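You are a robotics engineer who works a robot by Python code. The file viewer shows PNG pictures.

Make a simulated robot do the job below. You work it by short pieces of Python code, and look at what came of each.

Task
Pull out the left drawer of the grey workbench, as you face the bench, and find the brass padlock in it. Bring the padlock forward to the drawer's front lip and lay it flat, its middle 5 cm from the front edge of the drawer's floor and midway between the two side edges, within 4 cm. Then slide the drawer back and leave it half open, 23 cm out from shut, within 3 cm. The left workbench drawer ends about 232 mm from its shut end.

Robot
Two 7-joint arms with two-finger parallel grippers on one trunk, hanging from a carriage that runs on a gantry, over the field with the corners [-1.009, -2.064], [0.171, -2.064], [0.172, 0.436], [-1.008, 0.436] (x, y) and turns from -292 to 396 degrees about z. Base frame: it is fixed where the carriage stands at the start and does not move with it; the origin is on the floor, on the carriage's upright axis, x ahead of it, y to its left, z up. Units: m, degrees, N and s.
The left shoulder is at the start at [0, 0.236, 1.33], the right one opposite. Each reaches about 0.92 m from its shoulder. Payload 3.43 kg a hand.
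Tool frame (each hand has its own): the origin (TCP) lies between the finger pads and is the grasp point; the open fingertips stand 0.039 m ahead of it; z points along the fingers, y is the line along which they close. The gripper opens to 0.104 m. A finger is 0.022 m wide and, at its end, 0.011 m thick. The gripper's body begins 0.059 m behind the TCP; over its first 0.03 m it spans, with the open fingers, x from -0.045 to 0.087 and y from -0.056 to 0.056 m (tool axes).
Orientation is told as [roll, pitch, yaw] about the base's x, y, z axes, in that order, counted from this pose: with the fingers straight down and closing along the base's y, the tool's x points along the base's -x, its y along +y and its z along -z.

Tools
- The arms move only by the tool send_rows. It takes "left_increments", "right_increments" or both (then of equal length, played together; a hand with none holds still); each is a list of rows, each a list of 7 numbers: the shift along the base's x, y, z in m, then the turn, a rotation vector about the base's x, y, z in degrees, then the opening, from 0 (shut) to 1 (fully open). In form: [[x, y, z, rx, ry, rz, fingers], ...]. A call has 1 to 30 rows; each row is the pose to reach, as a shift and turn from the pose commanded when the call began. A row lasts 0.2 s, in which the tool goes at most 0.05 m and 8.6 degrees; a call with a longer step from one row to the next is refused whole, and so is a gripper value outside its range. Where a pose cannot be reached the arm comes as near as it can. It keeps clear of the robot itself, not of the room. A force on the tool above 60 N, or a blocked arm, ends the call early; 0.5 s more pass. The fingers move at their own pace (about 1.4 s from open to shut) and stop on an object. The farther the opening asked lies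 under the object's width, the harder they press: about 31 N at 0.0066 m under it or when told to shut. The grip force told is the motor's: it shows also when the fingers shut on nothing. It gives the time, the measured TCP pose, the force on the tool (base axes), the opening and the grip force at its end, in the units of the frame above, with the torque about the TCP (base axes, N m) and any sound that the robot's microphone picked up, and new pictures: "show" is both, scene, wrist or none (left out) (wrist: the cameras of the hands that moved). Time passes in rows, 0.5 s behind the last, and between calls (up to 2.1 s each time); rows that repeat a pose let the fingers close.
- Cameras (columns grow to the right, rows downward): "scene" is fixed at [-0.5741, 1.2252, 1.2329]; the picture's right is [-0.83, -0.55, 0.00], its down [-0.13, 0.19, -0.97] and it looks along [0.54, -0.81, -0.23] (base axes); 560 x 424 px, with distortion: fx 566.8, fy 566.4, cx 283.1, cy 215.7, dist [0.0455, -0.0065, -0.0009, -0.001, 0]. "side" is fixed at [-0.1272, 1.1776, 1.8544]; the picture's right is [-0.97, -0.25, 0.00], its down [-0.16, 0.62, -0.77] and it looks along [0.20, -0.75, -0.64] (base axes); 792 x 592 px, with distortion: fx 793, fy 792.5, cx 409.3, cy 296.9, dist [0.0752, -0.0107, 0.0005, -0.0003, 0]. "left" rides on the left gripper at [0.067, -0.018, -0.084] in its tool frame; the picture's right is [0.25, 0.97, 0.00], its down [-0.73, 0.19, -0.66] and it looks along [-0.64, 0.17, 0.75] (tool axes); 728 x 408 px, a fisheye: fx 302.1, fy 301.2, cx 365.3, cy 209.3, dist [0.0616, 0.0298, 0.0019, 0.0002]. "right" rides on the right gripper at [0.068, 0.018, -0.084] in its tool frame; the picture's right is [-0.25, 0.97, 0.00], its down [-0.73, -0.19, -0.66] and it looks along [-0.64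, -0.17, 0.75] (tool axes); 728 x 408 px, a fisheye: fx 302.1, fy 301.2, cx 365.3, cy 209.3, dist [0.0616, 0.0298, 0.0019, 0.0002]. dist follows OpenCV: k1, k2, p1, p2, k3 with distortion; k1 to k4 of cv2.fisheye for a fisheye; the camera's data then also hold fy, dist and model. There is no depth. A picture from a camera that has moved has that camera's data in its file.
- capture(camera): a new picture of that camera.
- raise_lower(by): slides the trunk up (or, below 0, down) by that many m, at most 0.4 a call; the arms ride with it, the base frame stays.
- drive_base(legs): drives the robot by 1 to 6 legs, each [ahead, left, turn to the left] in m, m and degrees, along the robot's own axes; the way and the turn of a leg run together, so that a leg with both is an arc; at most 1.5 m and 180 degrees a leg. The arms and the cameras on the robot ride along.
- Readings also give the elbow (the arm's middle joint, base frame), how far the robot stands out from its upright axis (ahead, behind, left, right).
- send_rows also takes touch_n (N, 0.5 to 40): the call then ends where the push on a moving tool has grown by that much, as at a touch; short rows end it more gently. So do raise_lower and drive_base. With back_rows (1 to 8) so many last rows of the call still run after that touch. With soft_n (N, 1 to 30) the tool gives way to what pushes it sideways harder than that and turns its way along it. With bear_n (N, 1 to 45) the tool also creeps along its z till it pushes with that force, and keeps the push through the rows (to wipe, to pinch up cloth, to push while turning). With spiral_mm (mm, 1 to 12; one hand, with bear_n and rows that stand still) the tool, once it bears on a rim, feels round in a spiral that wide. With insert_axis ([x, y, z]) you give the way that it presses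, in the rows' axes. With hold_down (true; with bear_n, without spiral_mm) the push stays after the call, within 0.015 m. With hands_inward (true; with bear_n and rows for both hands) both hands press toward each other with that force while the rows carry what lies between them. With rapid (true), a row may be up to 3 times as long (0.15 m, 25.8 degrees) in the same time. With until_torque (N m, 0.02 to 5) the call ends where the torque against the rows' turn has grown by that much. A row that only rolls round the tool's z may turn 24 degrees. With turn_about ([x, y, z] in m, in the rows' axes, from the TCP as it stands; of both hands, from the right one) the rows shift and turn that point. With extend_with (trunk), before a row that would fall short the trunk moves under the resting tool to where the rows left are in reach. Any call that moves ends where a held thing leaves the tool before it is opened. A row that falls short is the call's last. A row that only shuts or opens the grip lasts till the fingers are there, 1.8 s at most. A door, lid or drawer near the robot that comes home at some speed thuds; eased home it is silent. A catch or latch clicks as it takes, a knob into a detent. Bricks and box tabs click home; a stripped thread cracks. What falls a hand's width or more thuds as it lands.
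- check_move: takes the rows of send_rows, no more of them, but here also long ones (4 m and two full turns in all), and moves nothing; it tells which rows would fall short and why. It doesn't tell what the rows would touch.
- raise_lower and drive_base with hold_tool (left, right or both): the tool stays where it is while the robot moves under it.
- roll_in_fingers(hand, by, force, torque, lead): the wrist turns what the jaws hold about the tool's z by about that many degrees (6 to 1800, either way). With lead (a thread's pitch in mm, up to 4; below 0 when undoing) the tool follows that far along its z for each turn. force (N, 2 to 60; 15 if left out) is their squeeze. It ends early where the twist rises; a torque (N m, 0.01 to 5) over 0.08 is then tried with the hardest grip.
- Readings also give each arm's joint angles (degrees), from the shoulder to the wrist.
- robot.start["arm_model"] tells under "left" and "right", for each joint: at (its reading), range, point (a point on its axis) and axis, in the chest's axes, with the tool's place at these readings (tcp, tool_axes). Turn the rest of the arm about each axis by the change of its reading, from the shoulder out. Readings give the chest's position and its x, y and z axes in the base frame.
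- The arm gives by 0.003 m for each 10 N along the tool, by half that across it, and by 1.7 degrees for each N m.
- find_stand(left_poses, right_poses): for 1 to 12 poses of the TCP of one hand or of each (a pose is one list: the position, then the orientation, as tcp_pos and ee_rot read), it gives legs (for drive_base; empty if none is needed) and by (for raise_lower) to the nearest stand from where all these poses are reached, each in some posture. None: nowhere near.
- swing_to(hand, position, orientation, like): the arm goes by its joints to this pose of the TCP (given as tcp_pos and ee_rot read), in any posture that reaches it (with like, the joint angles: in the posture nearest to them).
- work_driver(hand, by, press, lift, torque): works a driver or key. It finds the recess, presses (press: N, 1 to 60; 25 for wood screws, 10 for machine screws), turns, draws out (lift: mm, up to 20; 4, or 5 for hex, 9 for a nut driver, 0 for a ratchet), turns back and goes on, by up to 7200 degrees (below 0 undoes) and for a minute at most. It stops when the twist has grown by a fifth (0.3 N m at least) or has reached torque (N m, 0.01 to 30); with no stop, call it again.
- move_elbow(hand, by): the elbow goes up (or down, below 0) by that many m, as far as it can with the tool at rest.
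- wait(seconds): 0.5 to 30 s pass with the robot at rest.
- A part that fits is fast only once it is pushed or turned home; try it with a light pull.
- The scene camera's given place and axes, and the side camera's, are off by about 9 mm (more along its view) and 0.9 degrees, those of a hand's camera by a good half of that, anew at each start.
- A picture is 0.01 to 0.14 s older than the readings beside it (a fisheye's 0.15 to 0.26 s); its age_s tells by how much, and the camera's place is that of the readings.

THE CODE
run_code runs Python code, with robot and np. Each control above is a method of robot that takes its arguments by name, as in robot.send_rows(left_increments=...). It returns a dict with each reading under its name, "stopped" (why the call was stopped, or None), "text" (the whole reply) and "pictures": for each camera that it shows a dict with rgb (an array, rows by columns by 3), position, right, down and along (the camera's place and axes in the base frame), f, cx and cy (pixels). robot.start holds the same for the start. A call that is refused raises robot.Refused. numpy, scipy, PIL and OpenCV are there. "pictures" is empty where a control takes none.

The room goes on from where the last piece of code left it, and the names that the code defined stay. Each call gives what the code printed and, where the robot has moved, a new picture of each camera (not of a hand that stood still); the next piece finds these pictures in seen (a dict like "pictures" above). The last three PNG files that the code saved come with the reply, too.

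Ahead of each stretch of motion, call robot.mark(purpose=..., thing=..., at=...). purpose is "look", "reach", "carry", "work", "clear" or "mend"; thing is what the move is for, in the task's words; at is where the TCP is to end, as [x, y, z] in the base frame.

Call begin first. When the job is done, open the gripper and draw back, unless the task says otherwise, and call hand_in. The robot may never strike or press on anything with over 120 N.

Request:
begin()

```text
The code runs in /workdir/runs/start0.
time_s: 0.0
left_tcp_pos: [0.4, 0.3557, 1.0113]
left_ee_rot: [0.0, 0.0, 0.0]
left_force: [0.0, -0.4, 0.5]
left_moment: [-0.01, 0.01, -0.08]
left_opening: 0.1041
left_finger_force: 0.0
left_joint angles: [16.8, -23.6, 63.3, 78.3, 105.8, 163.9, 89.1]
left_elbow: [0.0648, 0.2536, 1.0813]
right_tcp_pos: [0.4041, -0.0157, 0.9707]
right_ee_rot: [0.0, 0.0, 0.0]
right_force: [-0.8, 0.2, -0.7]
right_moment: [-0.01, 0.0, 0.0]
right_opening: 0.1044
right_finger_force: 0.0
right_joint angles: [-28.8, 0.7, 26.6, 90.7, 106.0, 163.6, 134.8]
right_elbow: [0.0947, -0.1829, 1.0432]
trunk travel left (down, up): [-0.344, 0.296]
robot x, y, heading: [0.0035, -0.003, 0.0]
stands out: [0.466, 0.147, 0.422, 0.332]
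chest position: [-0.0008, -0.0001, 1.3307]
chest axes: [[1.0, 0.0, 0.0], [0.0, 1.0, 0.0], [0.0, 0.0, 1.0]]
at 0 s; pictures: scene, right, left, side
```

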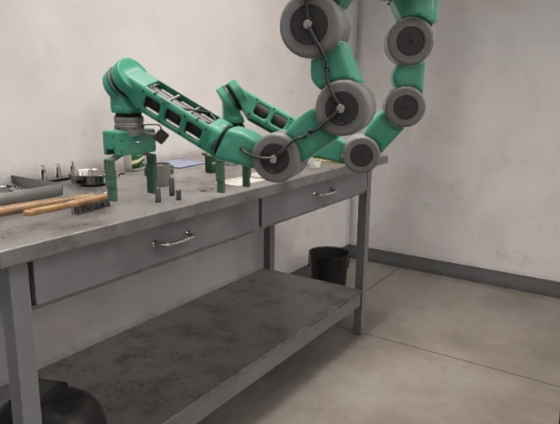

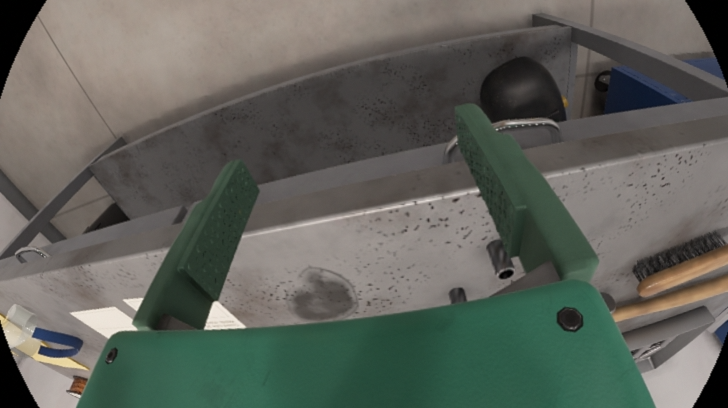

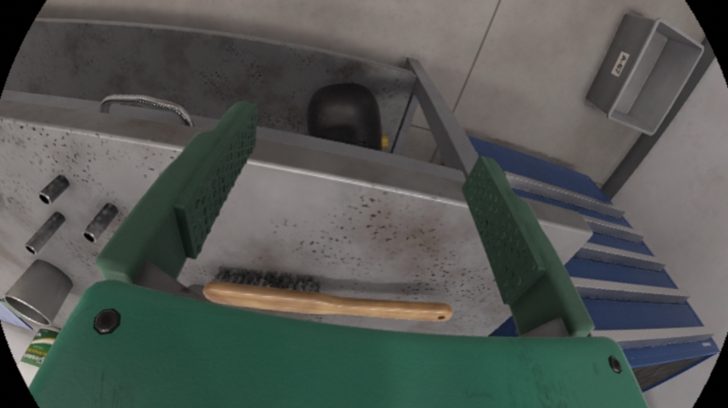

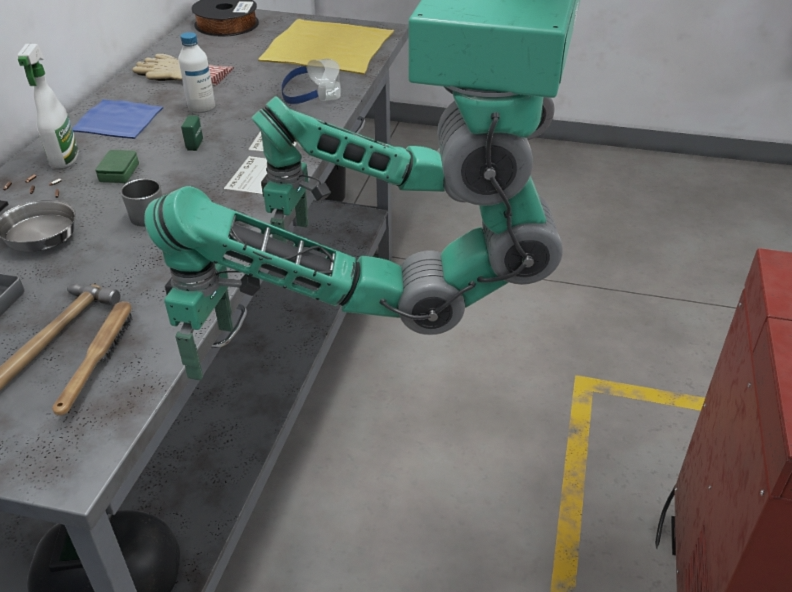

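```python
import cv2, json
from PIL import Image
S=robot.start
print(S.keys())
for k,v in S['pictures'].items():
    print(k,{a:(b if a!='rgb' else b.shape) for a,b in v.items()})
print(S['arm_model'])
def save(p,name,box=None,s=2):
    im=Image.fromarray(np.asarray(p['rgb']).astype(np.uint8))
    if box: im=im.crop(box)
    im=im.resize((int(im.width*s),int(im.height*s)),Image.BICUBIC); im.save(name)
P0=S['pictures']
save(P0['scene'],'a.png',s=2.5); save(P0['side'],'b.png',s=2); save(P0['left'],'c.png',s=2)
```

```text
dict_keys(['stopped', 'text', 'time_s', 'left_tcp_pos', 'left_ee_rot', 'left_force', 'left_moment', 'left_opening', 'left_finger_force', 'left_joint angles', 'left_elbow', 'right_tcp_pos', 'right_ee_rot', 'right_force', 'right_moment', 'right_opening', 'right_finger_force', 'right_joint angles', 'right_elbow', 'trunk travel left (down, up)', 'robot x, y, heading', 'stands out', 'chest position', 'chest axes', 'pictures', 'arm_model'])
scene {'position': array([-0.5741,  1.2252,  1.2329]), 'right': array([-0.8332, -0.5529,  0.    ]), 'down': array([-0.1252,  0.1886, -0.974 ]), 'along': array([ 0.5386, -0.8116, -0.2264]), 'f': 566.8, 'cx': 283.1, 'cy': 215.7, 'fy': 566.4, 'dist': array([ 0.0455, -0.0065, -0.0009, -0.001 ,  0.    ]), 'model': 'radial', 'age_s': 0.025, 'rgb': (424, 560, 3)}
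right {'position': array([0.3348, 0.002 , 1.0541]), 'right': array([0.2522, 0.9677, 0.0011]), 'down': array([ 0.7286, -0.1906,  0.6579]), 'along': array([ 0.6368, -0.1651, -0.7531]), 'f': 302.1, 'cx': 365.3, 'cy': 209.3, 'fy': 301.2, 'dist': array([0.0616, 0.0298, 0.0019, 0.0002]), 'model': 'fisheye', 'age_s': 0.219, 'rgb': (408, 728, 3)}
left {'position': array([0.333 , 0.3395, 1.0948]), 'right': array([-0.2541,  0.9672, -0.001 ]), 'down': array([0.729 , 0.1922, 0.657 ]), 'along': array([ 0.6356,  0.1662, -0.7539]), 'f': 302.1, 'cx': 365.3, 'cy': 209.3, 'fy': 301.2, 'dist': array([0.0616, 0.0298, 0.0019, 0.0002]), 'model': 'fisheye', 'age_s': 0.216, 'rgb': (408, 728, 3)}
side {'position': array([-0.1272,  1.1776,  1.8544]), 'right': array([-0.9675, -0.2528,  0.    ]), 'down': array([-0.1609,  0.6157, -0.7714]), 'along': array([ 0.195 , -0.7463, -0.6364]), 'f': 793.0, 'cx': 409.3, 'cy': 296.9, 'fy': 792.5, 'dist': array([ 0.0752, -0.0107,  0.0005, -0.0003,  0.    ]), 'model': 'radial', 'age_s': 0.052, 'rgb': (592, 792, 3)}
{'left': {'at': [16.77, -23.6, 63.32, 78.33, 105.83, 163.86, 89.06], 'range': [[-107.0, 107.0], [-66.0, 124.0], [-26.0, 95.0], [2.0, 147.0], [-164.0, 164.0], [-164.0, 164.0], [-172.0, 172.0]], 'point': [[0.0, 0.2359, 0.1028], [0.0, 0.2359, 0.0], [-0.062, 0.2172, -0.1482], [0.0646, 0.2554, -0.2486], [0.1833, 0.2911, -0.225], [0.3997, 0.3563, -0.1046], [0.3997, 0.3563, -0.1746]], 'axis': [[0.0, 0.0, 1.0], [0.2885, -0.9575, 0.0], [0.2885, -0.9575, 0.0], [0.2885, -0.9575, 0.0], [-0.845, -0.2546, -0.4702], [-0.8659, -0.0142, 0.5001], [-0.0001, 0.0, 1.0]], 'slides': [False, False, False, False, False, False, False], 'tcp': [0.3997, 0.3563, -0.3191], 'tool_axes': [[-1.0, -0.0001, -0.0001], [-0.0001, 1.0, 0.0], [0.0001, 0.0, -1.0]]}, 'right': {'at': [-28.76, 0.65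, 26.59, 90.74, 106.04, 163.63, 134.8], 'range': [[-107.0, 107.0], [-66.0, 124.0], [-26.0, 95.0], [2.0, 147.0], [-164.0, 164.0], [-164.0, 164.0], [-172.0, 172.0]], 'point': [[0.0, -0.2359, 0.1028], [0.0, -0.2359, 0.0], [0.0016, -0.235, -0.1617], [0.0958, -0.1834, -0.2882], [0.2045, -0.1237, -0.2648], [0.4028, -0.0149, -0.1446], [0.4028, -0.0149, -0.2146]], 'axis': [[0.0, 0.0, -1.0], [0.4811, -0.8767, 0.0], [0.4811, -0.8767, 0.0], [0.4811, -0.8767, 0.0], [0.7742, 0.4248, 0.4693], [0.6145, 0.6101, -0.5002], [0.0001, -0.0001, -1.0]], 'slides': [False, False, False, False, False, False, False], 'tcp': [0.4028, -0.0149, -0.3591], 'tool_axes': [[-1.0, 0.0, -0.0001], [0.0, 1.0, -0.0001], [0.0001, -0.0001, -1.0]]}}
at 0 s; pictures: a.png, b.png, c.png
```

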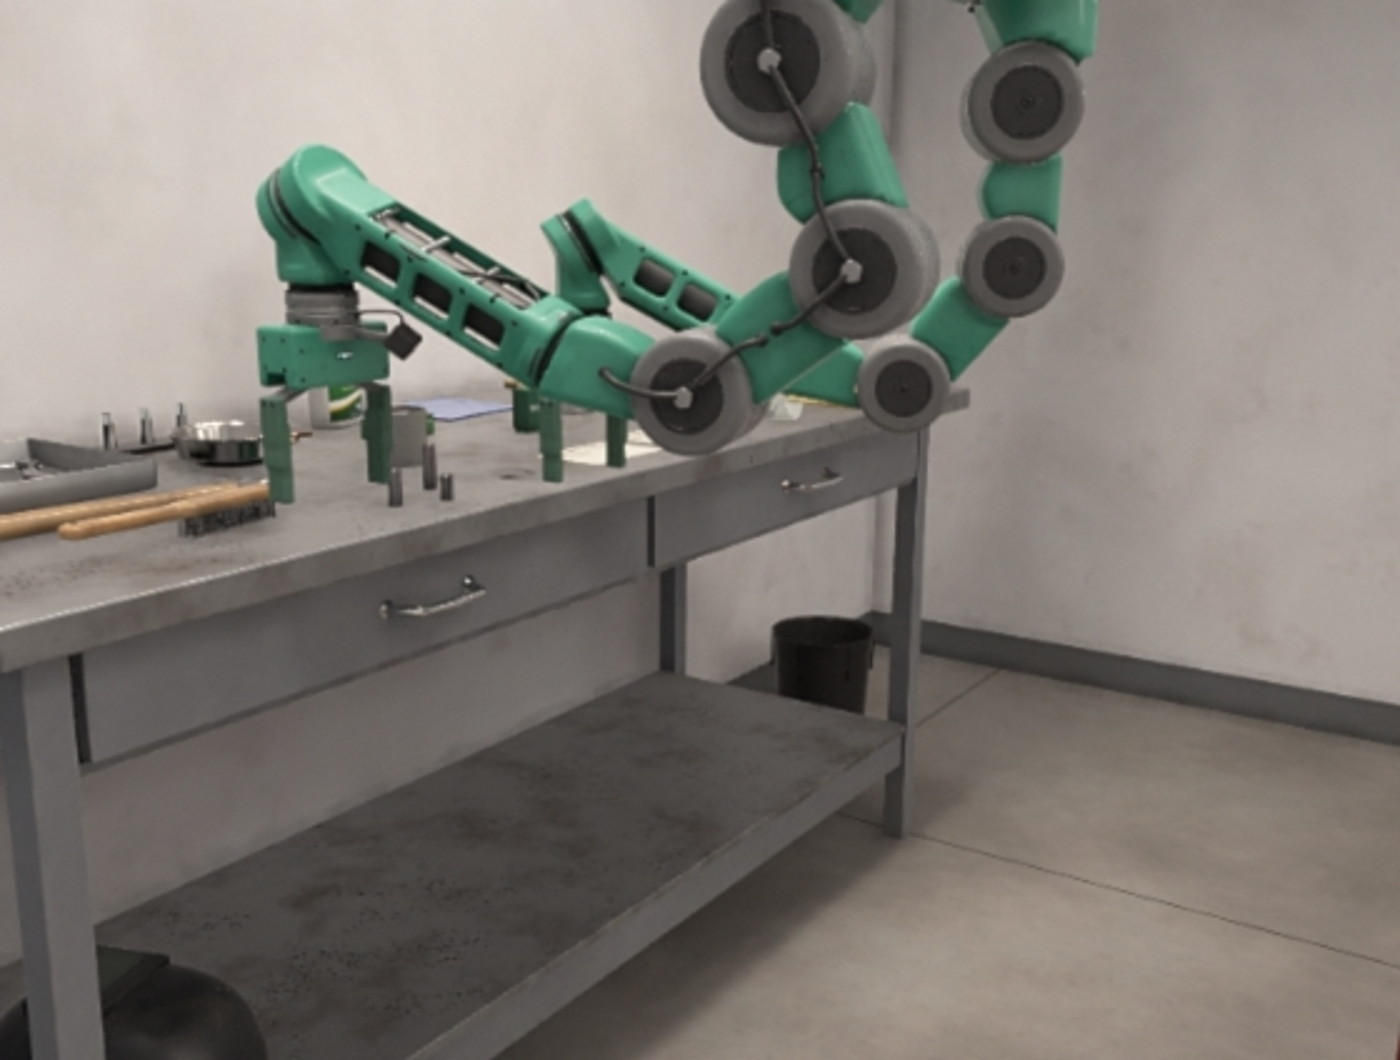

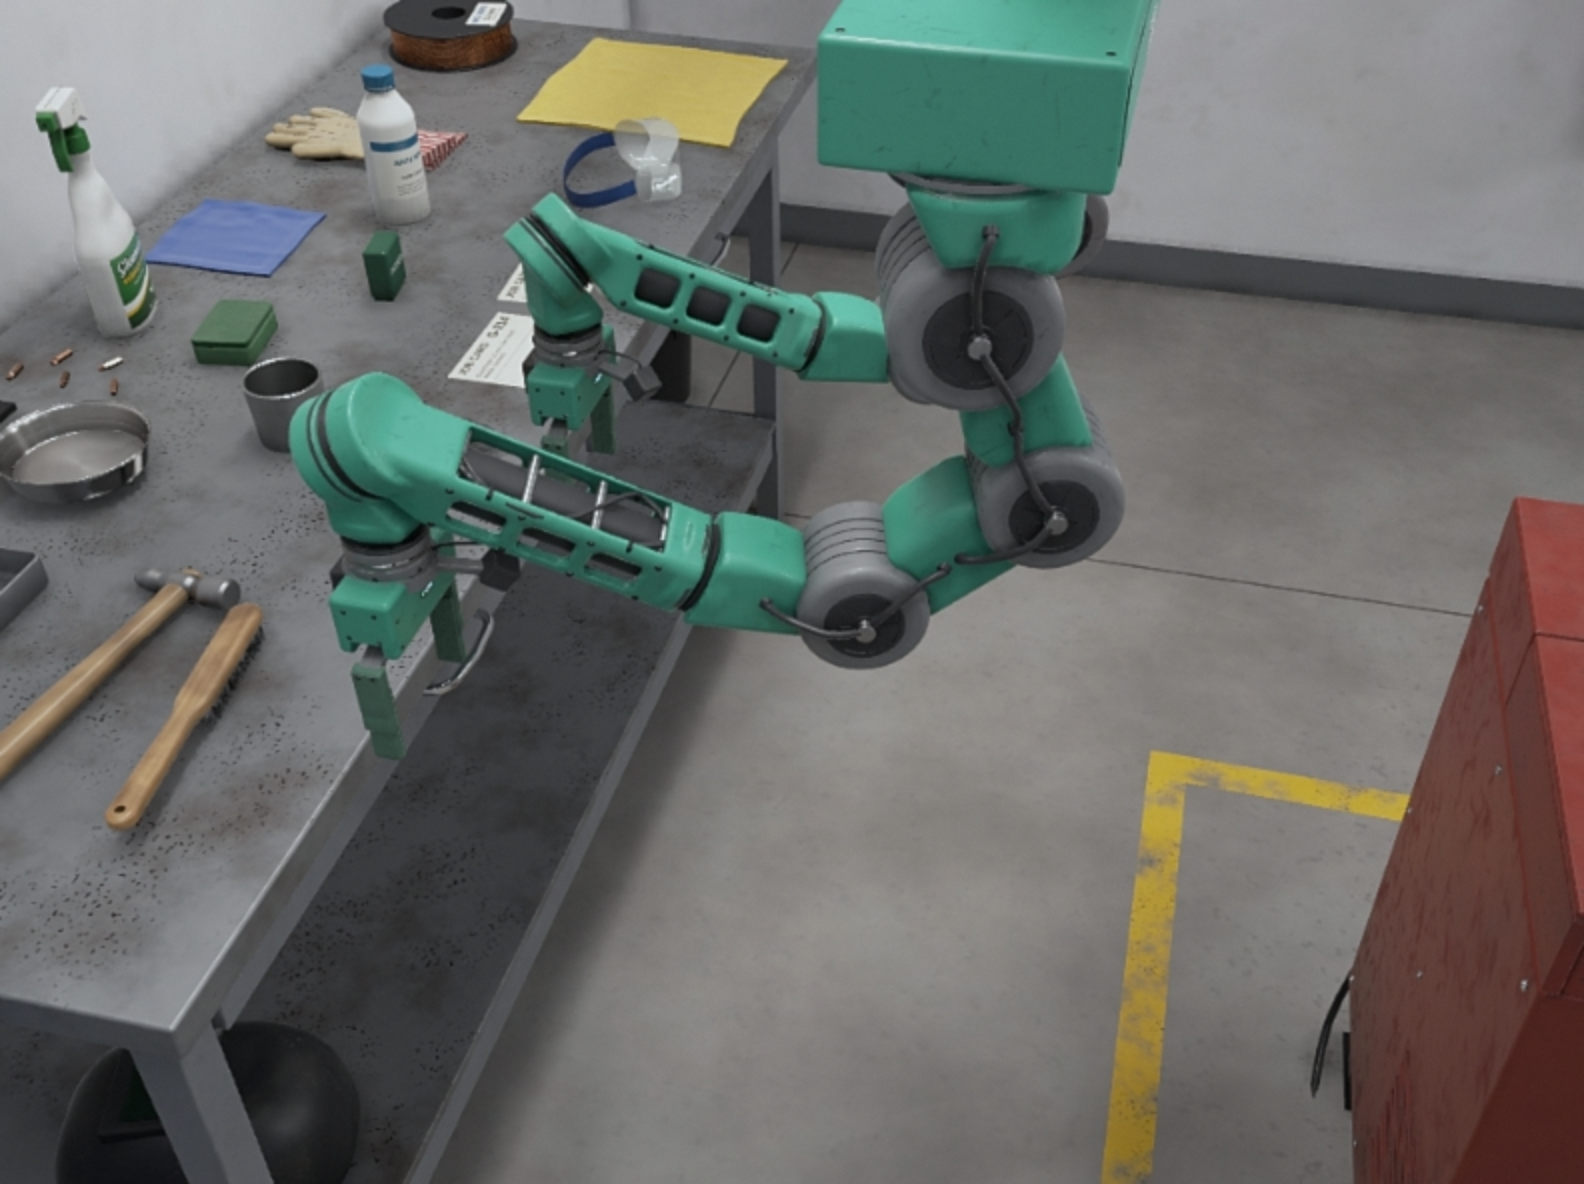

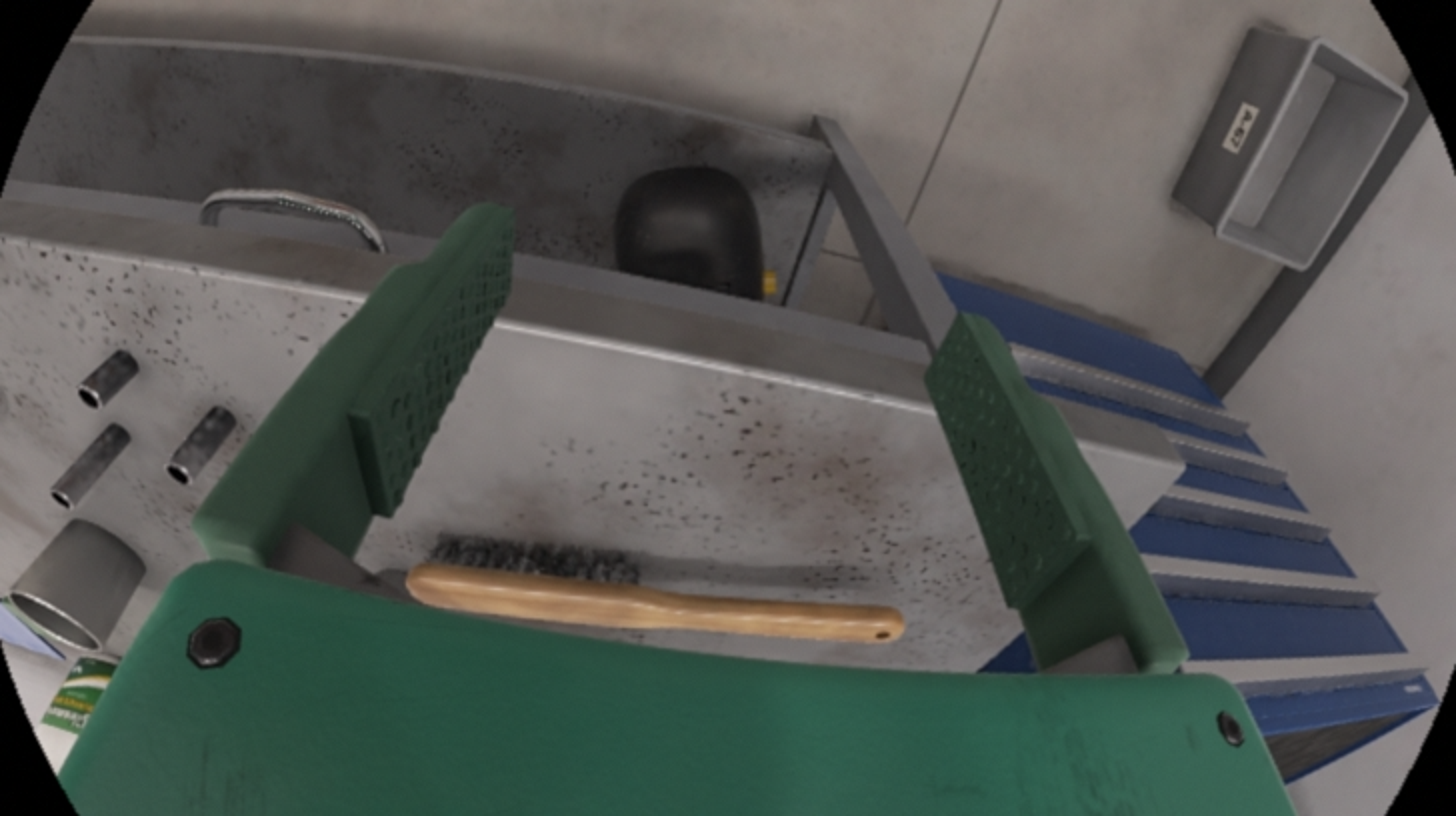

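```python
def K(p): return np.array([[p['f'],0,p['cx']],[0,p.get('fy',p['f']),p['cy']],[0,0,1.]])
def Rm(p): return np.array([p['right'],p['down'],p['along']],float)
def ray(p,uv):
    pts=np.array([[uv]],float)
    if p['model']=='fisheye': n=cv2.fisheye.undistortPoints(pts,K(p),np.array(p['dist'],float))[0,0]
    else: n=cv2.undistortPoints(pts,K(p),np.array(p['dist'],float))[0,0]
    d=Rm(p).T@np.array([n[0],n[1],1.]); return np.array(p['position'],float),d/np.linalg.norm(d)
def proj(p,X):
    X=np.atleast_2d(np.array(X,float)); c=(X-p['position'])@Rm(p).T
    if p['model']=='fisheye':
        r=np.hypot(c[:,0],c[:,1]); th=np.arctan2(r,c[:,2]); k=p['dist']
        td=th*(1+k[0]*th**2+k[1]*th**4+k[2]*th**6+k[3]*th**8)
        return np.stack([p['cx']+p['f']*td*c[:,0]/r,p['cy']+p['fy']*td*c[:,1]/r],1)
    return cv2.projectPoints(c,np.zeros(3),np.zeros(3),K(p),np.array(p['dist'],float))[0][:,0]
def tri(obs):
    A=np.zeros((3,3));b=np.zeros(3)
    for p,uv in obs:
        o,d=ray(p,uv);M=np.eye(3)-np.outer(d,d);A+=M;b+=M@o
    X=np.linalg.solve(A,b)
    return X,[np.round(proj(p,X)[0]-uv,1) for p,uv in obs]
def onplane(p,uv,ax,val):
    o,d=ray(p,uv); return o+d*(val-o[ax])/d[ax]
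np.set_printoptions(precision=4,suppress=True)
save(P0['scene'],'a.png',(130,210,220,270),12); save(P0['right'],'b.png',(420,90,590,190),8); save(P0['left'],'c.png',(80,70,220,150),10)
```

```text
at 0 s; pictures: a.png, b.png, c.png
```

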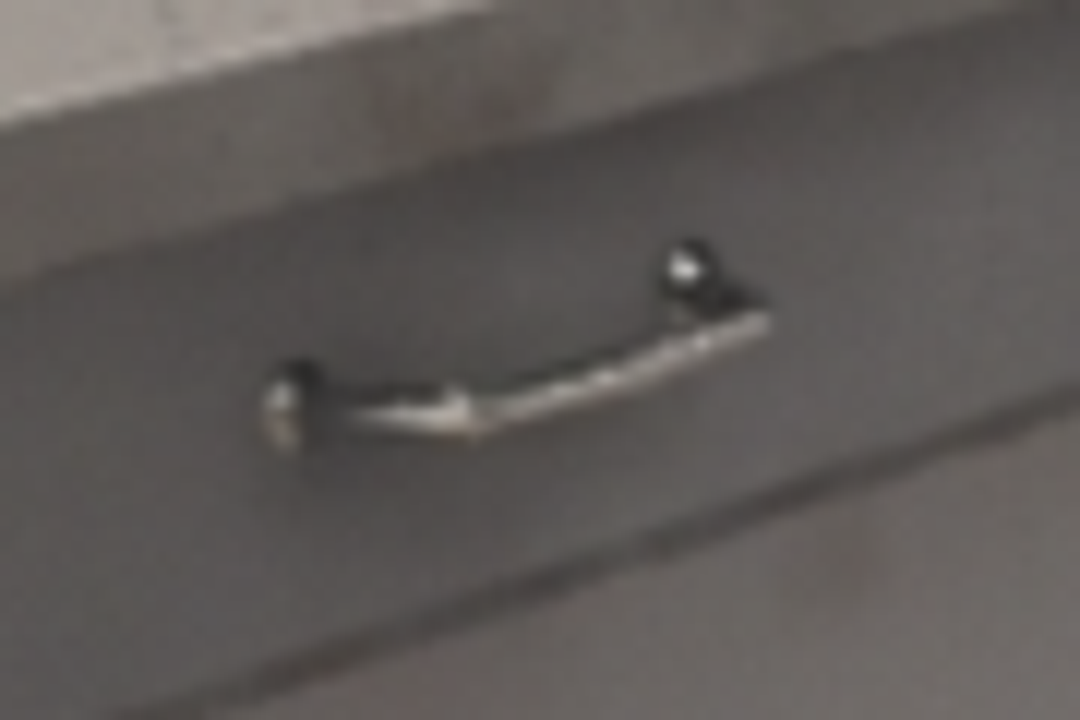

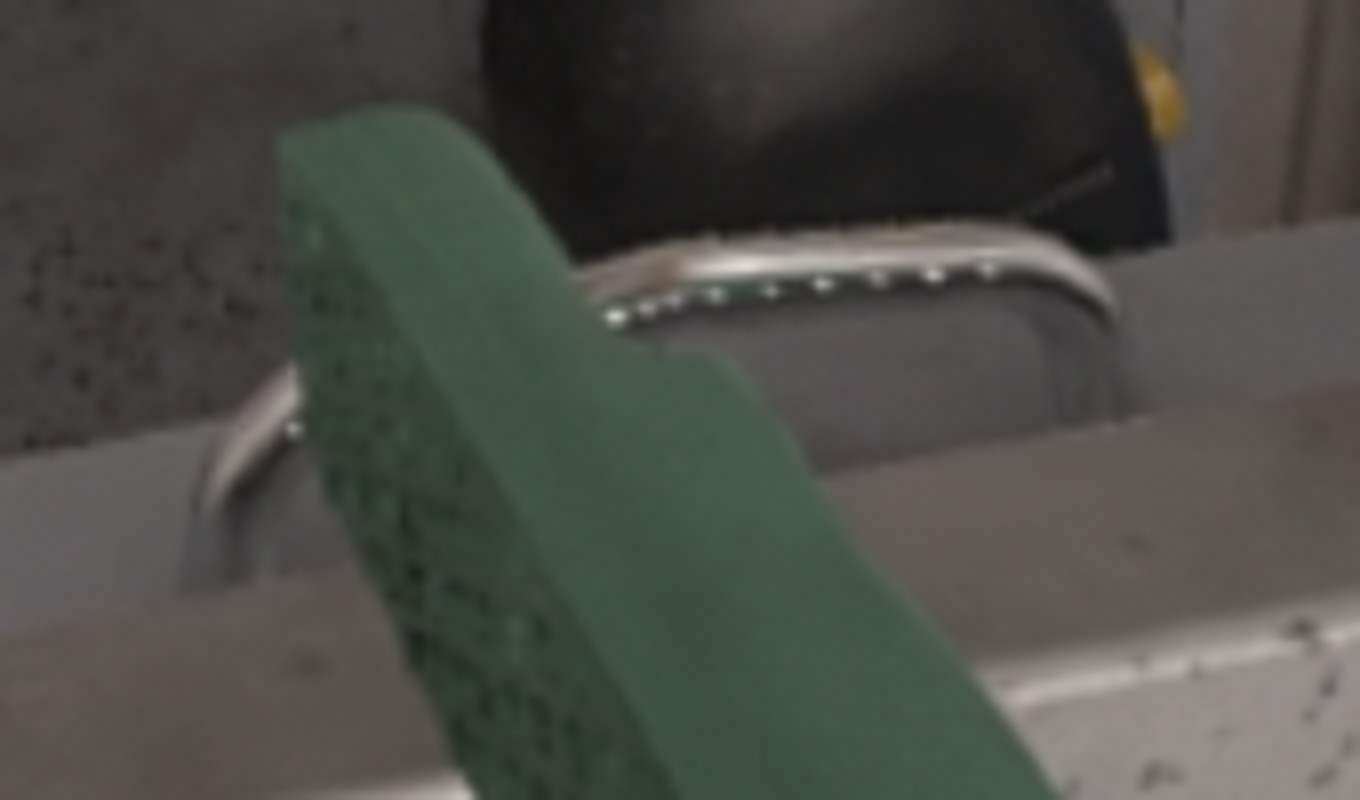

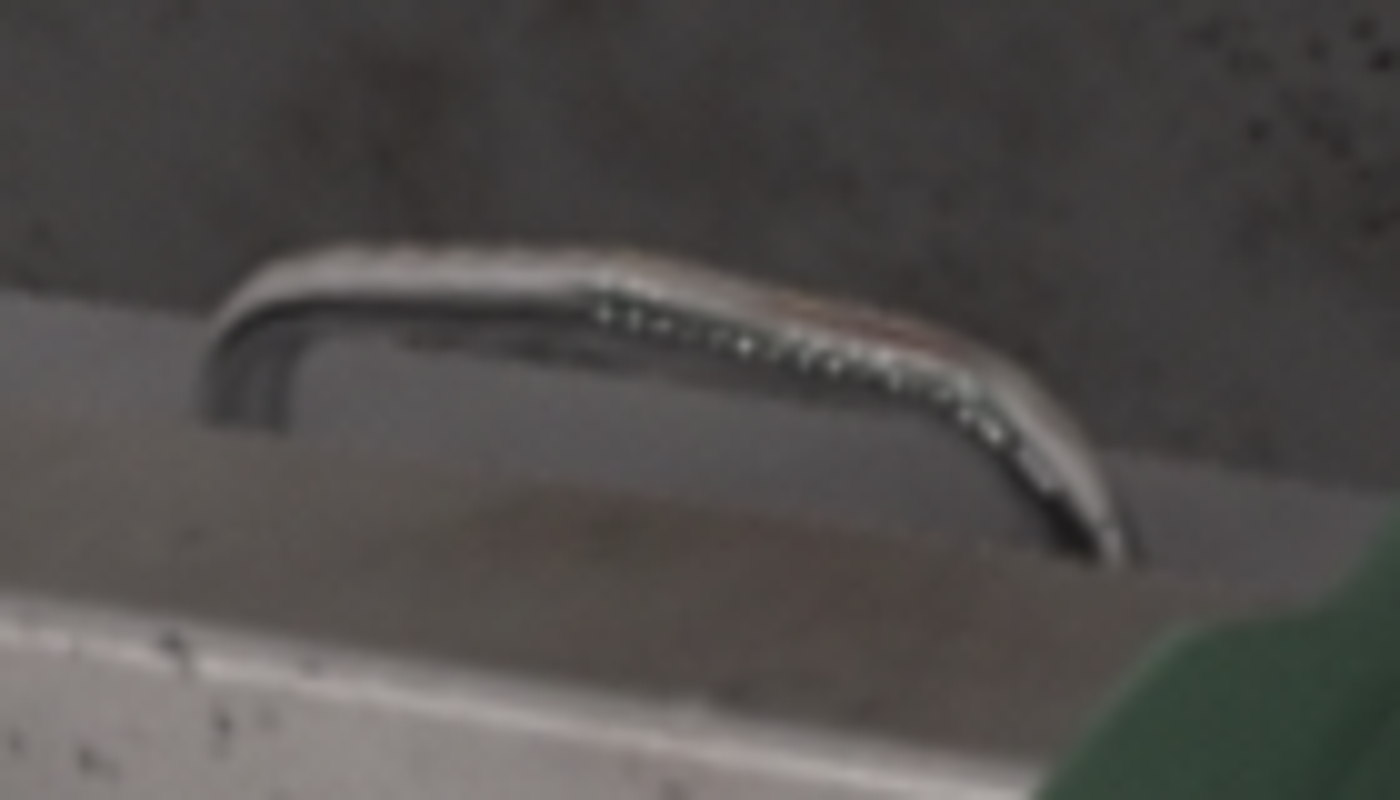

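```python
save(P0['side'],'d.png',(190,285,280,365),12)
```

```text
at 0 s; pictures: d.png
```

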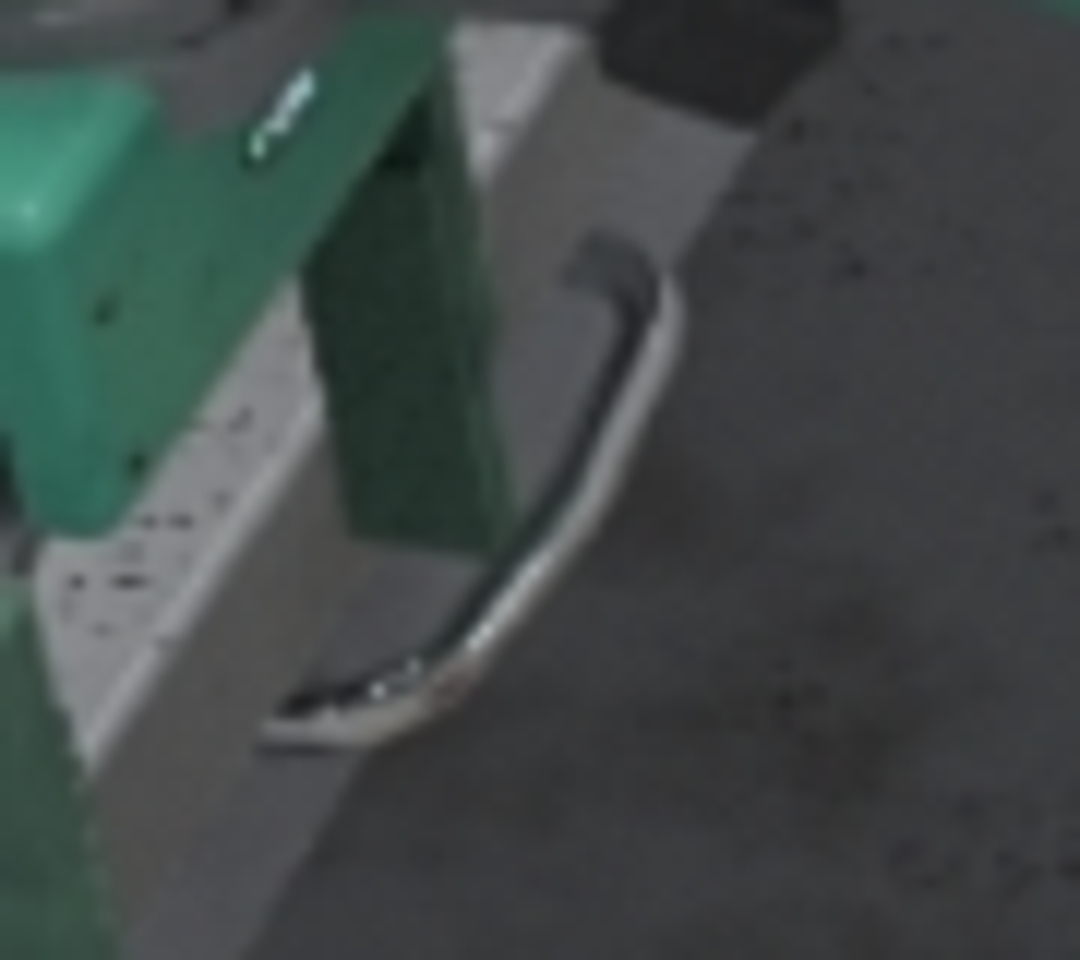

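```python
sc,sd,L,Rr=P0['scene'],P0['side'],P0['left'],P0['right']
h=-0.5
def U(x,y): return np.array([x+h,y+h])
print('apex',tri([(L,U(140.5,99)),(Rr,U(505,124.4)),(sd,U(236.2,330)),(sc,U(181.7,240.7))]))
print('apex hands',tri([(L,U(140.5,99)),(Rr,U(505,124.4))]))
print('apex fixed',tri([(sd,U(236.2,330)),(sc,U(181.7,240.7))]))
print('post R',tri([(sd,U(190+585/12,285+255/12)),(sc,U(130+688/12,210+275/12))]))
print('post L',tri([(sd,U(190+275/12,285+725/12)),(sc,U(130+295/12,210+405/12))]))
# brush hole
print('brush hole',tri([(L,U(441.5,317.5)),(sd,U(59.5,407.5)),(sc,U(28,210.5))]))
# sockets tops
print('socket short',tri([(L,U(45,198.5)),(sc,U(178.8,190))]))
for z in (0.88,0.9,0.92):
    print(z,'edge side',[onplane(sd,U(*uv),2,z) for uv in [(88,516),(182,372),(408,25)]])
    print(z,'edge scene',[onplane(sc,U(*uv),2,z) for uv in [(0,251),(200,199),(387,156)]])
    print(z,'edge L',[onplane(L,U(*uv),2,z) for uv in [(0,119),(180,149),(300,171),(460,204),(592,233)]])
    print(z,'edge R',[onplane(Rr,U(*uv),2,z) for uv in [(300,223),(470,191),(600,164)]])
```

```text
apex (array([0.4946, 0.1142, 0.7977]), [array([1.7, 6.8]), array([10.1, 11.6]), array([ 6.8, -2.3]), array([2.4, 4.5])])
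apex hands (array([0.4878, 0.1073, 0.7885]), [array([ 0.4, -2.3]), array([0.4, 2.7])])
apex fixed (array([0.4935, 0.1321, 0.8123]), [array([ 2.5, -1.9]), array([-2.1,  0.9])])
post R (array([0.5145, 0.0798, 0.822 ]), [array([ 0.4, -0.3]), array([-0.3,  0.2])])
post L (array([0.5165, 0.1996, 0.8195]), [array([-0.8,  0.7]), array([ 0.7, -0.3])])
brush hole (array([0.5998, 0.4961, 0.9445]), [array([1.6, 8. ]), array([ 2.5, -1.8]), array([0.3, 4. ])])
socket short (array([0.5112, 0.1074, 0.9509]), [array([0.9, 0.4]), array([ 0.3, -0.1])])
0.88 edge side [array([0.492, 0.626, 0.88 ]), array([0.4999, 0.3295, 0.88  ]), array([ 0.5305, -1.3164,  0.88  ])]
0.88 edge scene [array([0.5902, 0.5746, 0.88  ]), array([ 0.618 , -0.0938,  0.88  ]), array([ 0.5729, -1.4474,  0.88  ])]
0.88 edge L [array([ 0.4889, -0.0243,  0.88  ]), array([0.4868, 0.2095, 0.88  ]), array([0.4855, 0.3207, 0.88  ]), array([0.4841, 0.4717, 0.88  ]), array([0.4807, 0.6586, 0.88  ])]
0.88 edge R [array([ 0.4823, -0.0911,  0.88  ]), array([0.4836, 0.0441, 0.88  ]), array([0.4822, 0.1547, 0.88  ])]
0.9 edge side [array([0.4793, 0.6373, 0.9   ]), array([0.487 , 0.3469, 0.9   ]), array([ 0.517 , -1.2652,  0.9   ])]
0.9 edge scene [array([0.5242, 0.6115, 0.9   ]), array([ 0.5505, -0.0191,  0.9   ]), array([ 0.5079, -1.2959,  0.9   ])]
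0.9 edge L [array([0.4744, 0.0095, 0.9   ]), array([0.4724, 0.2216, 0.9   ]), array([0.4713, 0.3225, 0.9   ]), array([0.4701, 0.4594, 0.9   ]), array([0.467 , 0.6289, 0.9   ])]
0.9 edge R [array([ 0.4654, -0.0804,  0.9   ]), array([0.4665, 0.0393, 0.9   ]), array([0.4653, 0.1372, 0.9   ])]
0.92 edge side [array([0.4665, 0.6486, 0.92  ]), array([0.4741, 0.3643, 0.92  ]), array([ 0.5035, -1.214 ,  0.92  ])]
0.92 edge scene [array([0.4582, 0.6484, 0.92  ]), array([0.4829, 0.0557, 0.92  ]), array([ 0.4429, -1.1444,  0.92  ])]
0.92 edge L [array([0.4598, 0.0434, 0.92  ]), array([0.4581, 0.2337, 0.92  ]), array([0.4571, 0.3242, 0.92  ]), array([0.456 , 0.4471, 0.92  ]), array([0.4532, 0.5992, 0.92  ])]
0.92 edge R [array([ 0.4484, -0.0697,  0.92  ]), array([0.4494, 0.0344, 0.92  ]), array([0.4483, 0.1196, 0.92  ])]
at 0 s; pictures: none, as the robot has not moved
```

```python
from scipy.spatial.transform import Rotation as Rot
from PIL import ImageDraw
R0=np.diag([-1.,1,-1])
def toolR(rpy): return Rot.from_euler('xyz',rpy,degrees=True).as_matrix()@R0
def rpy(R): return Rot.from_matrix(R@R0.T).as_euler('xyz',degrees=True)
def draw(p,name,pts,box=None,s=2,lines=None):
    im=Image.fromarray(np.asarray(p['rgb']).astype(np.uint8))
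    if box is None: box=(0,0,im.width,im.height)
    im=im.crop(box); im=im.resize((int(im.width*s),int(im.height*s)),Image.BICUBIC); d=ImageDraw.Draw(im)
    if len(pts):
      for u,v in proj(p,pts):
        x=(u+.5-box[0])*s;y=(v+.5-box[1])*s; d.ellipse([x-3,y-3,x+3,y+3],outline=(255,0,0))
    for a,b in (lines or []):
        q=proj(p,np.linspace(a,b,20)); d.line([((u+.5-box[0])*s,(v+.5-box[1])*s) for u,v in q],fill=(255,255,0))
    im.save(name)
def tips(r,hand):
    R=toolR(r[hand+'_ee_rot']);t=np.array(r[hand+'_tcp_pos']);o=r[hand+'_opening']/2
    return np.array([t+R@np.array([x,s*(o+dy),0.039]) for x in(-.011,.011) for s in(-1,1) for dy in (0,.011)])
T=np.vstack([tips(S,'left'),tips(S,'right')])
draw(sc,'a.png',T,(90,120,270,220),8); draw(sd,'b.png',T,(150,180,340,390),5); draw(Rr,'c.png',tips(S,'right'),None,2)
```

```text
at 0 s; pictures: a.png, b.png, c.png
```

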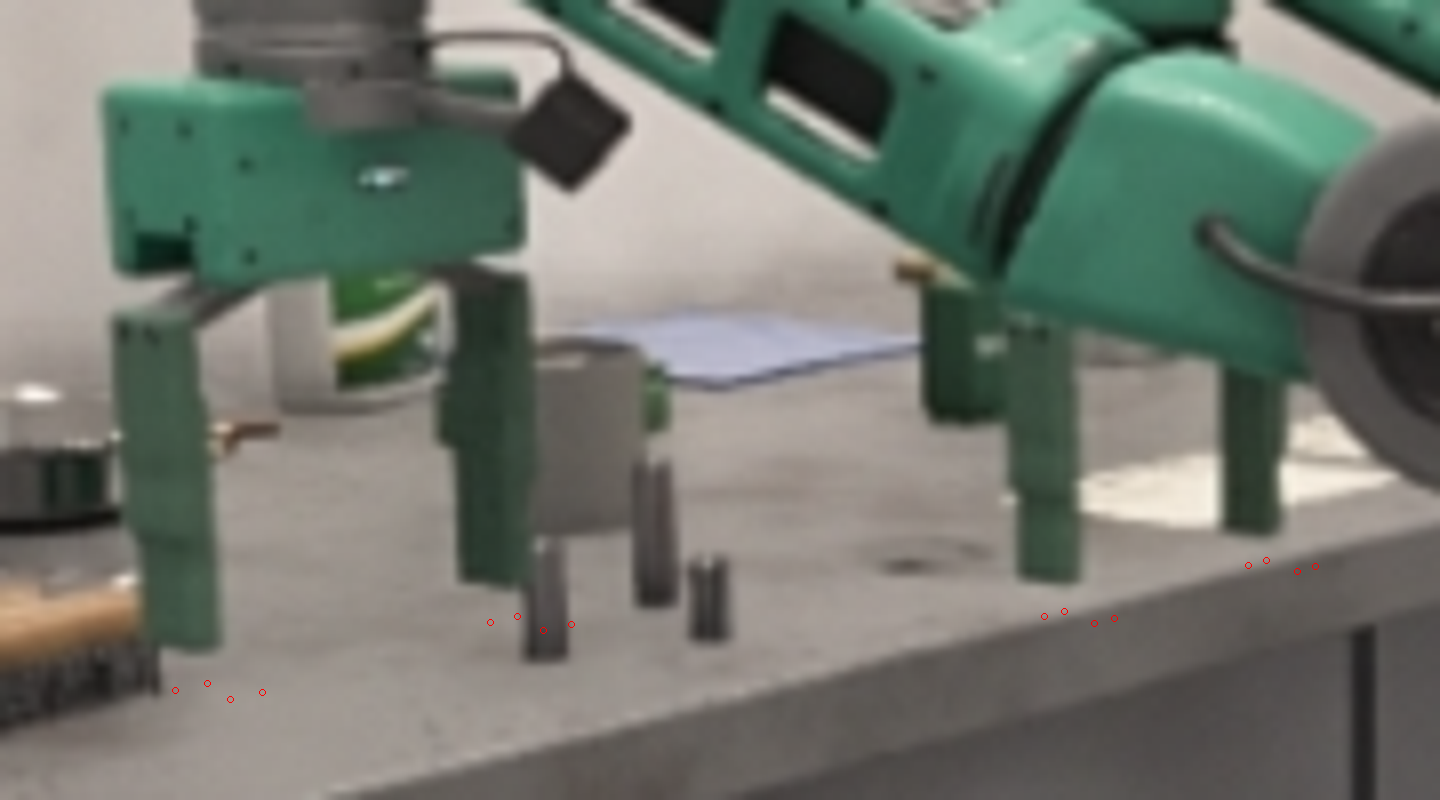

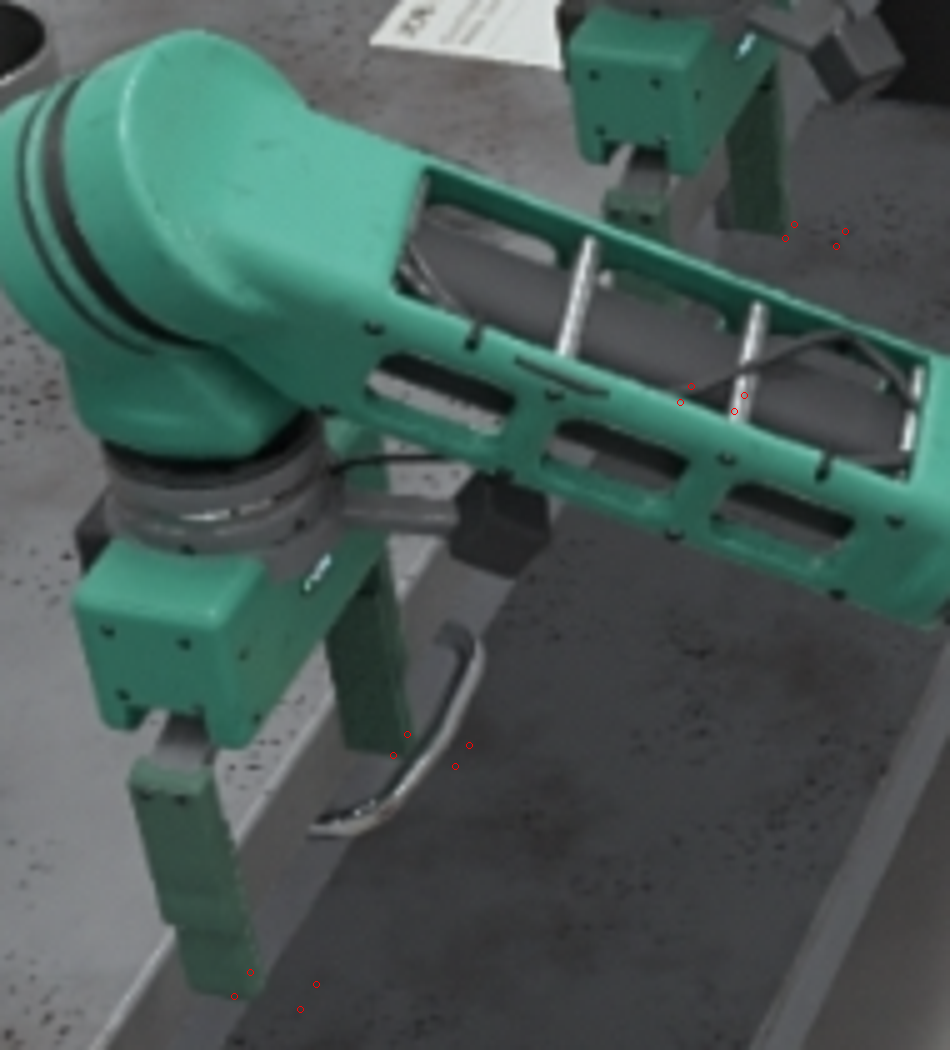

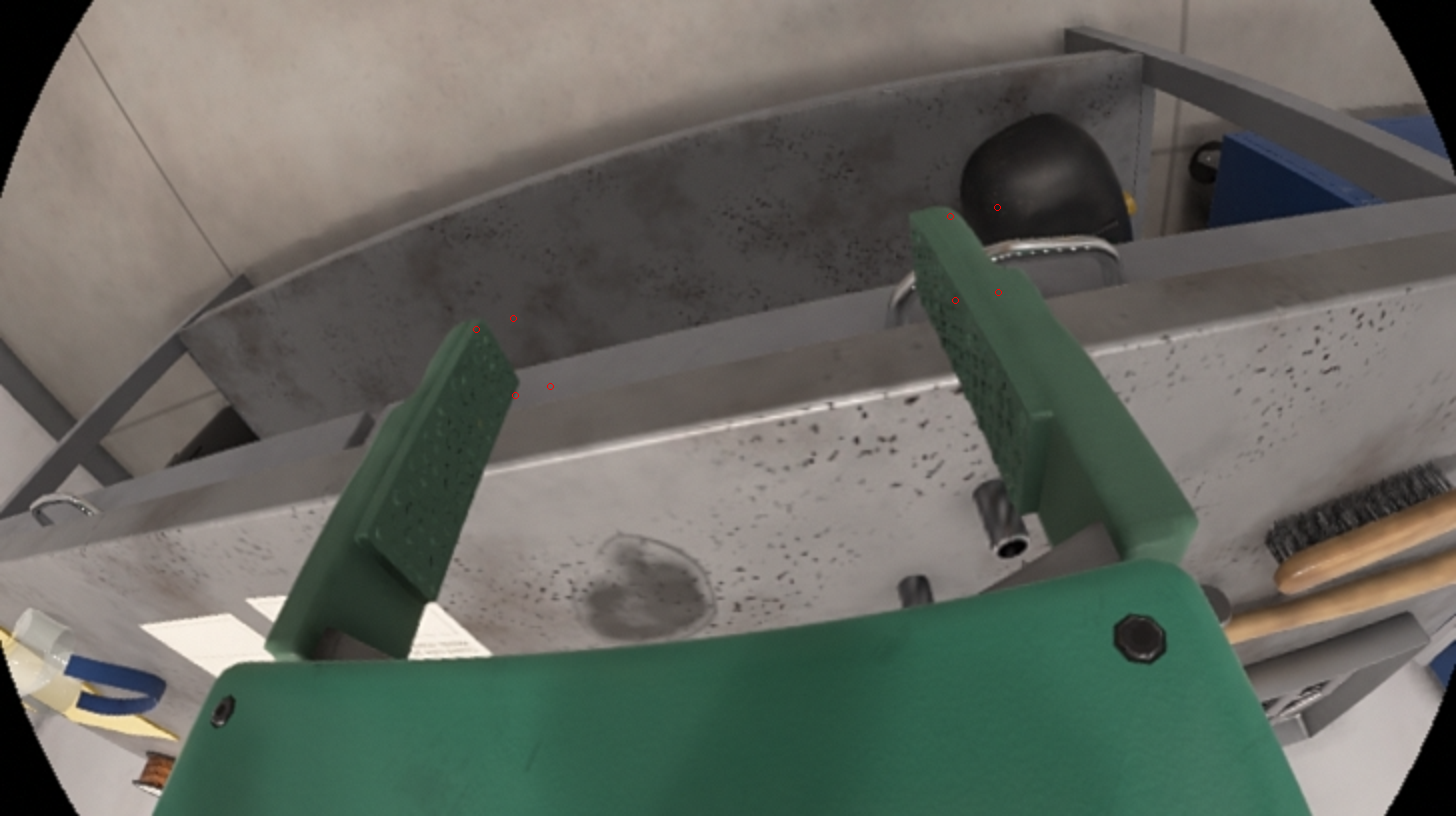

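```python
from scipy.optimize import least_squares
def fix(p,c):
    q=dict(p); R=Rm(p); R2=Rot.from_rotvec(c[3:]).as_matrix()@R
    q['position']=np.array(p['position'])+R.T@c[:3]; q['right'],q['down'],q['along']=R2; return q
def tp(r,hand,v): return np.array(r[hand+'_tcp_pos'])+toolR(r[hand+'_ee_rot'])@np.array(v)
def B(box,s,x,y): return U(box[0]+x/s,box[1]+y/s)
bs=(90,120);bd=(150,180)
ctrl=[('right',tp(S,'right',[.011,.052,.039]),U(455,107)),('right',tp(S,'right',[-.011,.052,.039]),U(458.5,147.5)),
('right',tp(S,'right',[.011,-.052,.039]),U(241,159)),('right',tp(S,'right',[-.011,-.052,.039]),U(260,192)),
('left',tp(S,'left',[.011,-.052,.039]),U(257,104)),('left',tp(S,'left',[-.011,-.052,.039]),U(255.5,145)),
('left',tp(S,'left',[.011,.052,.039]),U(481,155.5)),('left',tp(S,'left',[-.011,.052,.039]),U(461.5,189)),
('scene',tp(S,'left',[0,.0575,.039]),B(bs,8,184,648)),('scene',tp(S,'left',[-.011,-.052,.039]),B(bs,8,458,580)),
('scene',tp(S,'right',[0,.0575,.039]),B(bs,8,1049,578)),('scene',tp(S,'right',[0,-.0575,.039]),B(bs,8,1252,530)),
('side',tp(S,'left',[0,.063,.039]),B(bd,5,219,996)),('side',tp(S,'left',[0,-.052,.039]),B(bd,5,375,752)),('side',tp(S,'right',[0,-.052,.039]),B(bd,5,760,232))]
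ties={'corner':{'side':U(88,516.5),'left':U(592,233)},
'hole':{'left':U(441.5,317.5),'side':U(59.5,407.5)},
'sock':{'left':U(45,198.5),'right':U(505.5,273.5),'scene':B(bs,8,708,560)},
'sock2':{'left':U(89.5,237),'scene':B(bs,8,546,543)},
'sock3':{'left':U(31,249),'scene':B(bs,8,652,462)},
'card':{'side':U(224.4,188.4),'scene':U(215.4,182.3)},
'legL':{'left':U(407,57.5),'right':U(532.5,14.5)},
'legR':{'scene':U(361,335.5),'right':U(126,141)},
'knob':{'left':U(385,142),'right':U(565,102)},
'cloth':{'side':U(135,138),'scene':U(180,168.5)},
'apex':{'left':U(140.5,99),'right':U(505,124.4),'side':U(236.2,330),'scene':U(181.7,240.7)},
'postR':{'side':U(190+585/12,285+255/12),'scene':U(130+688/12,210+275/12)},
'postL':{'side':U(190+275/12,285+725/12),'scene':U(130+295/12,210+405/12)},
'shelfR':{'scene':U(361,292.5),'side':U(387,210.5),'right':U(90,165)},
}
wt={'legR':.3,'apex':.4,'postR':.5,'postL':.5,'knob':.6,'shelfR':.5}
edge={'side':[U(88,516),U(182,372),B((190,285),12,100,750),B((190,285),12,560,50)],'scene':[U(0,251),B((130,210),12,0,122),B((130,210),12,480,5),U(387,156)],
'left':[U(0,119),U(180,149),U(300,171),U(460,204),U(592,233)],'right':[U(300,223),U(470,191),U(600,164),U(150,251.5)]}
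names=['scene','side','left','right'];tn=list(ties)
x0=np.concatenate([np.zeros(24),[.47,0,.91]]+[tri([(P0[c],uv) for c,uv in ties[n].items()])[0] for n in tn])
def res(x):
    C={n:fix(P0[n],x[6*i:6*i+6]) for i,n in enumerate(names)};r=[]
    for i,n in enumerate(names):
        k=1 if i<2 else .6
        r+=list(x[6*i:6*i+3]/(.006*k))+list(x[6*i+3:6*i+6]/(np.radians(.55)*k))
    for c,X,uv in ctrl: r+=list((proj(C[c],X)[0]-uv)/(1.5 if c in('left','right') else .7))
    for j,n in enumerate(tn):
        for c,uv in ties[n].items(): r+=list((proj(C[c],x[27+3*j:30+3*j])[0]-uv)*wt.get(n,1))
        if n.startswith('leg'): r.append(x[29+3*j]/.005)
    a=np.array([x[24],0,x[26]]);dl=np.array([x[25],1,0])
    for c in edge:
        for uv in edge[c]:
            o,d=ray(C[c],uv);n=np.cross(a-o,dl);n/=np.linalg.norm(n);r.append(n@d*C[c]['f'])
    return np.array(r)
sol=least_squares(res,x0,loss='soft_l1');x=sol.x
CAL={n:x[6*i:6*i+6] for i,n in enumerate(names)}
for n in names: print(n,CAL[n][:3],np.degrees(CAL[n][3:]))
print('edge',x[24:27]);
for j,n in enumerate(tn): print(n,x[27+3*j:30+3*j])
print(np.round(sol.fun,1))
C0={n:fix(P0[n],CAL[n]) for n in names}
```

```text
scene [0.0016 0.0028 0.0008] [ 0.293  -0.335   0.5606]
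side [ 0.0027 -0.0002 -0.0011] [ 0.2837 -0.5858 -0.7008]
left [-0.0029 -0.0003  0.0022] [-0.2051  0.0443 -0.49  ]
right [ 0.009   0.0002 -0.0012] [ 0.2604 -0.0043  0.0499]
edge [0.4722 0.0004 0.8968]
corner [0.4721 0.6314 0.895 ]
hole [0.5952 0.4883 0.9358]
sock [0.5361 0.0693 0.9264]
sock2 [0.5592 0.1263 0.9399]
sock3 [0.5893 0.0419 0.9537]
card [ 0.6407 -0.2117  0.8988]
legL [0.5282 0.5403 0.0002]
legR [ 0.5484 -1.1785 -0.0004]
knob [0.7295 0.4999 0.2958]
cloth [ 0.9444 -0.3696  0.8998]
apex [0.4849 0.1135 0.7952]
postR [0.5022 0.0699 0.8095]
postL [0.507  0.1856 0.8048]
shelfR [ 0.5354 -1.175   0.2314]
[ 0.3  0.5  0.1  0.5 -0.6  1.   0.4 -0.  -0.2  0.5 -1.1 -1.3 -0.8 -0.1
  0.6 -0.6  0.1 -1.5  2.5  0.1 -0.3  0.8 -0.   0.2 -0.3 -0.5  0.2  0.6
  0.  -0.5  0.2 -0.2  0.4 -0.3 -0.3  1.4 -0.4 -0.3 -0.1  0.9 -0.  -0.7
 -0.2 -0.3  0.1  0.5  0.1  0.4  0.6  0.5  0.4  0.4 -0.5 -0.7 -0.3 -0.2
  0.1 -0.3  0.1 -0.2 -0.2 -0.3 -0.1  0.1  0.  -0.   0.1  0.6 -0.1 -0.1
 -0.6 -0.  -0.1 -0.  -0.1  0.1  0.3 -0.2 -0.5  0.2  0.1  0.  -0.1 -0.
  0.  -1.  -0.2 -0.7 -0.4 -0.1  0.1 -0.2  0.   0.2 -0.3  0.2  0.5 -0.2
  0.6  0.2  0.1  0.2  0.9 -1.   0.3  0.4 -0.3  0.3  0.6 -0.3 -0.6  0.5
  1.5 -0.4  0.2 -0.3  0.1  0.4  0.1  0.4 -0.9  0.3  0.2  0.2  1.  -0.1
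 -0.3 -0.2  0.2  0.4  0.3  0.3 -0.8 -0.2  0.7 -0.8 -0.7]
at 0 s; pictures: none, as the robot has not moved
```

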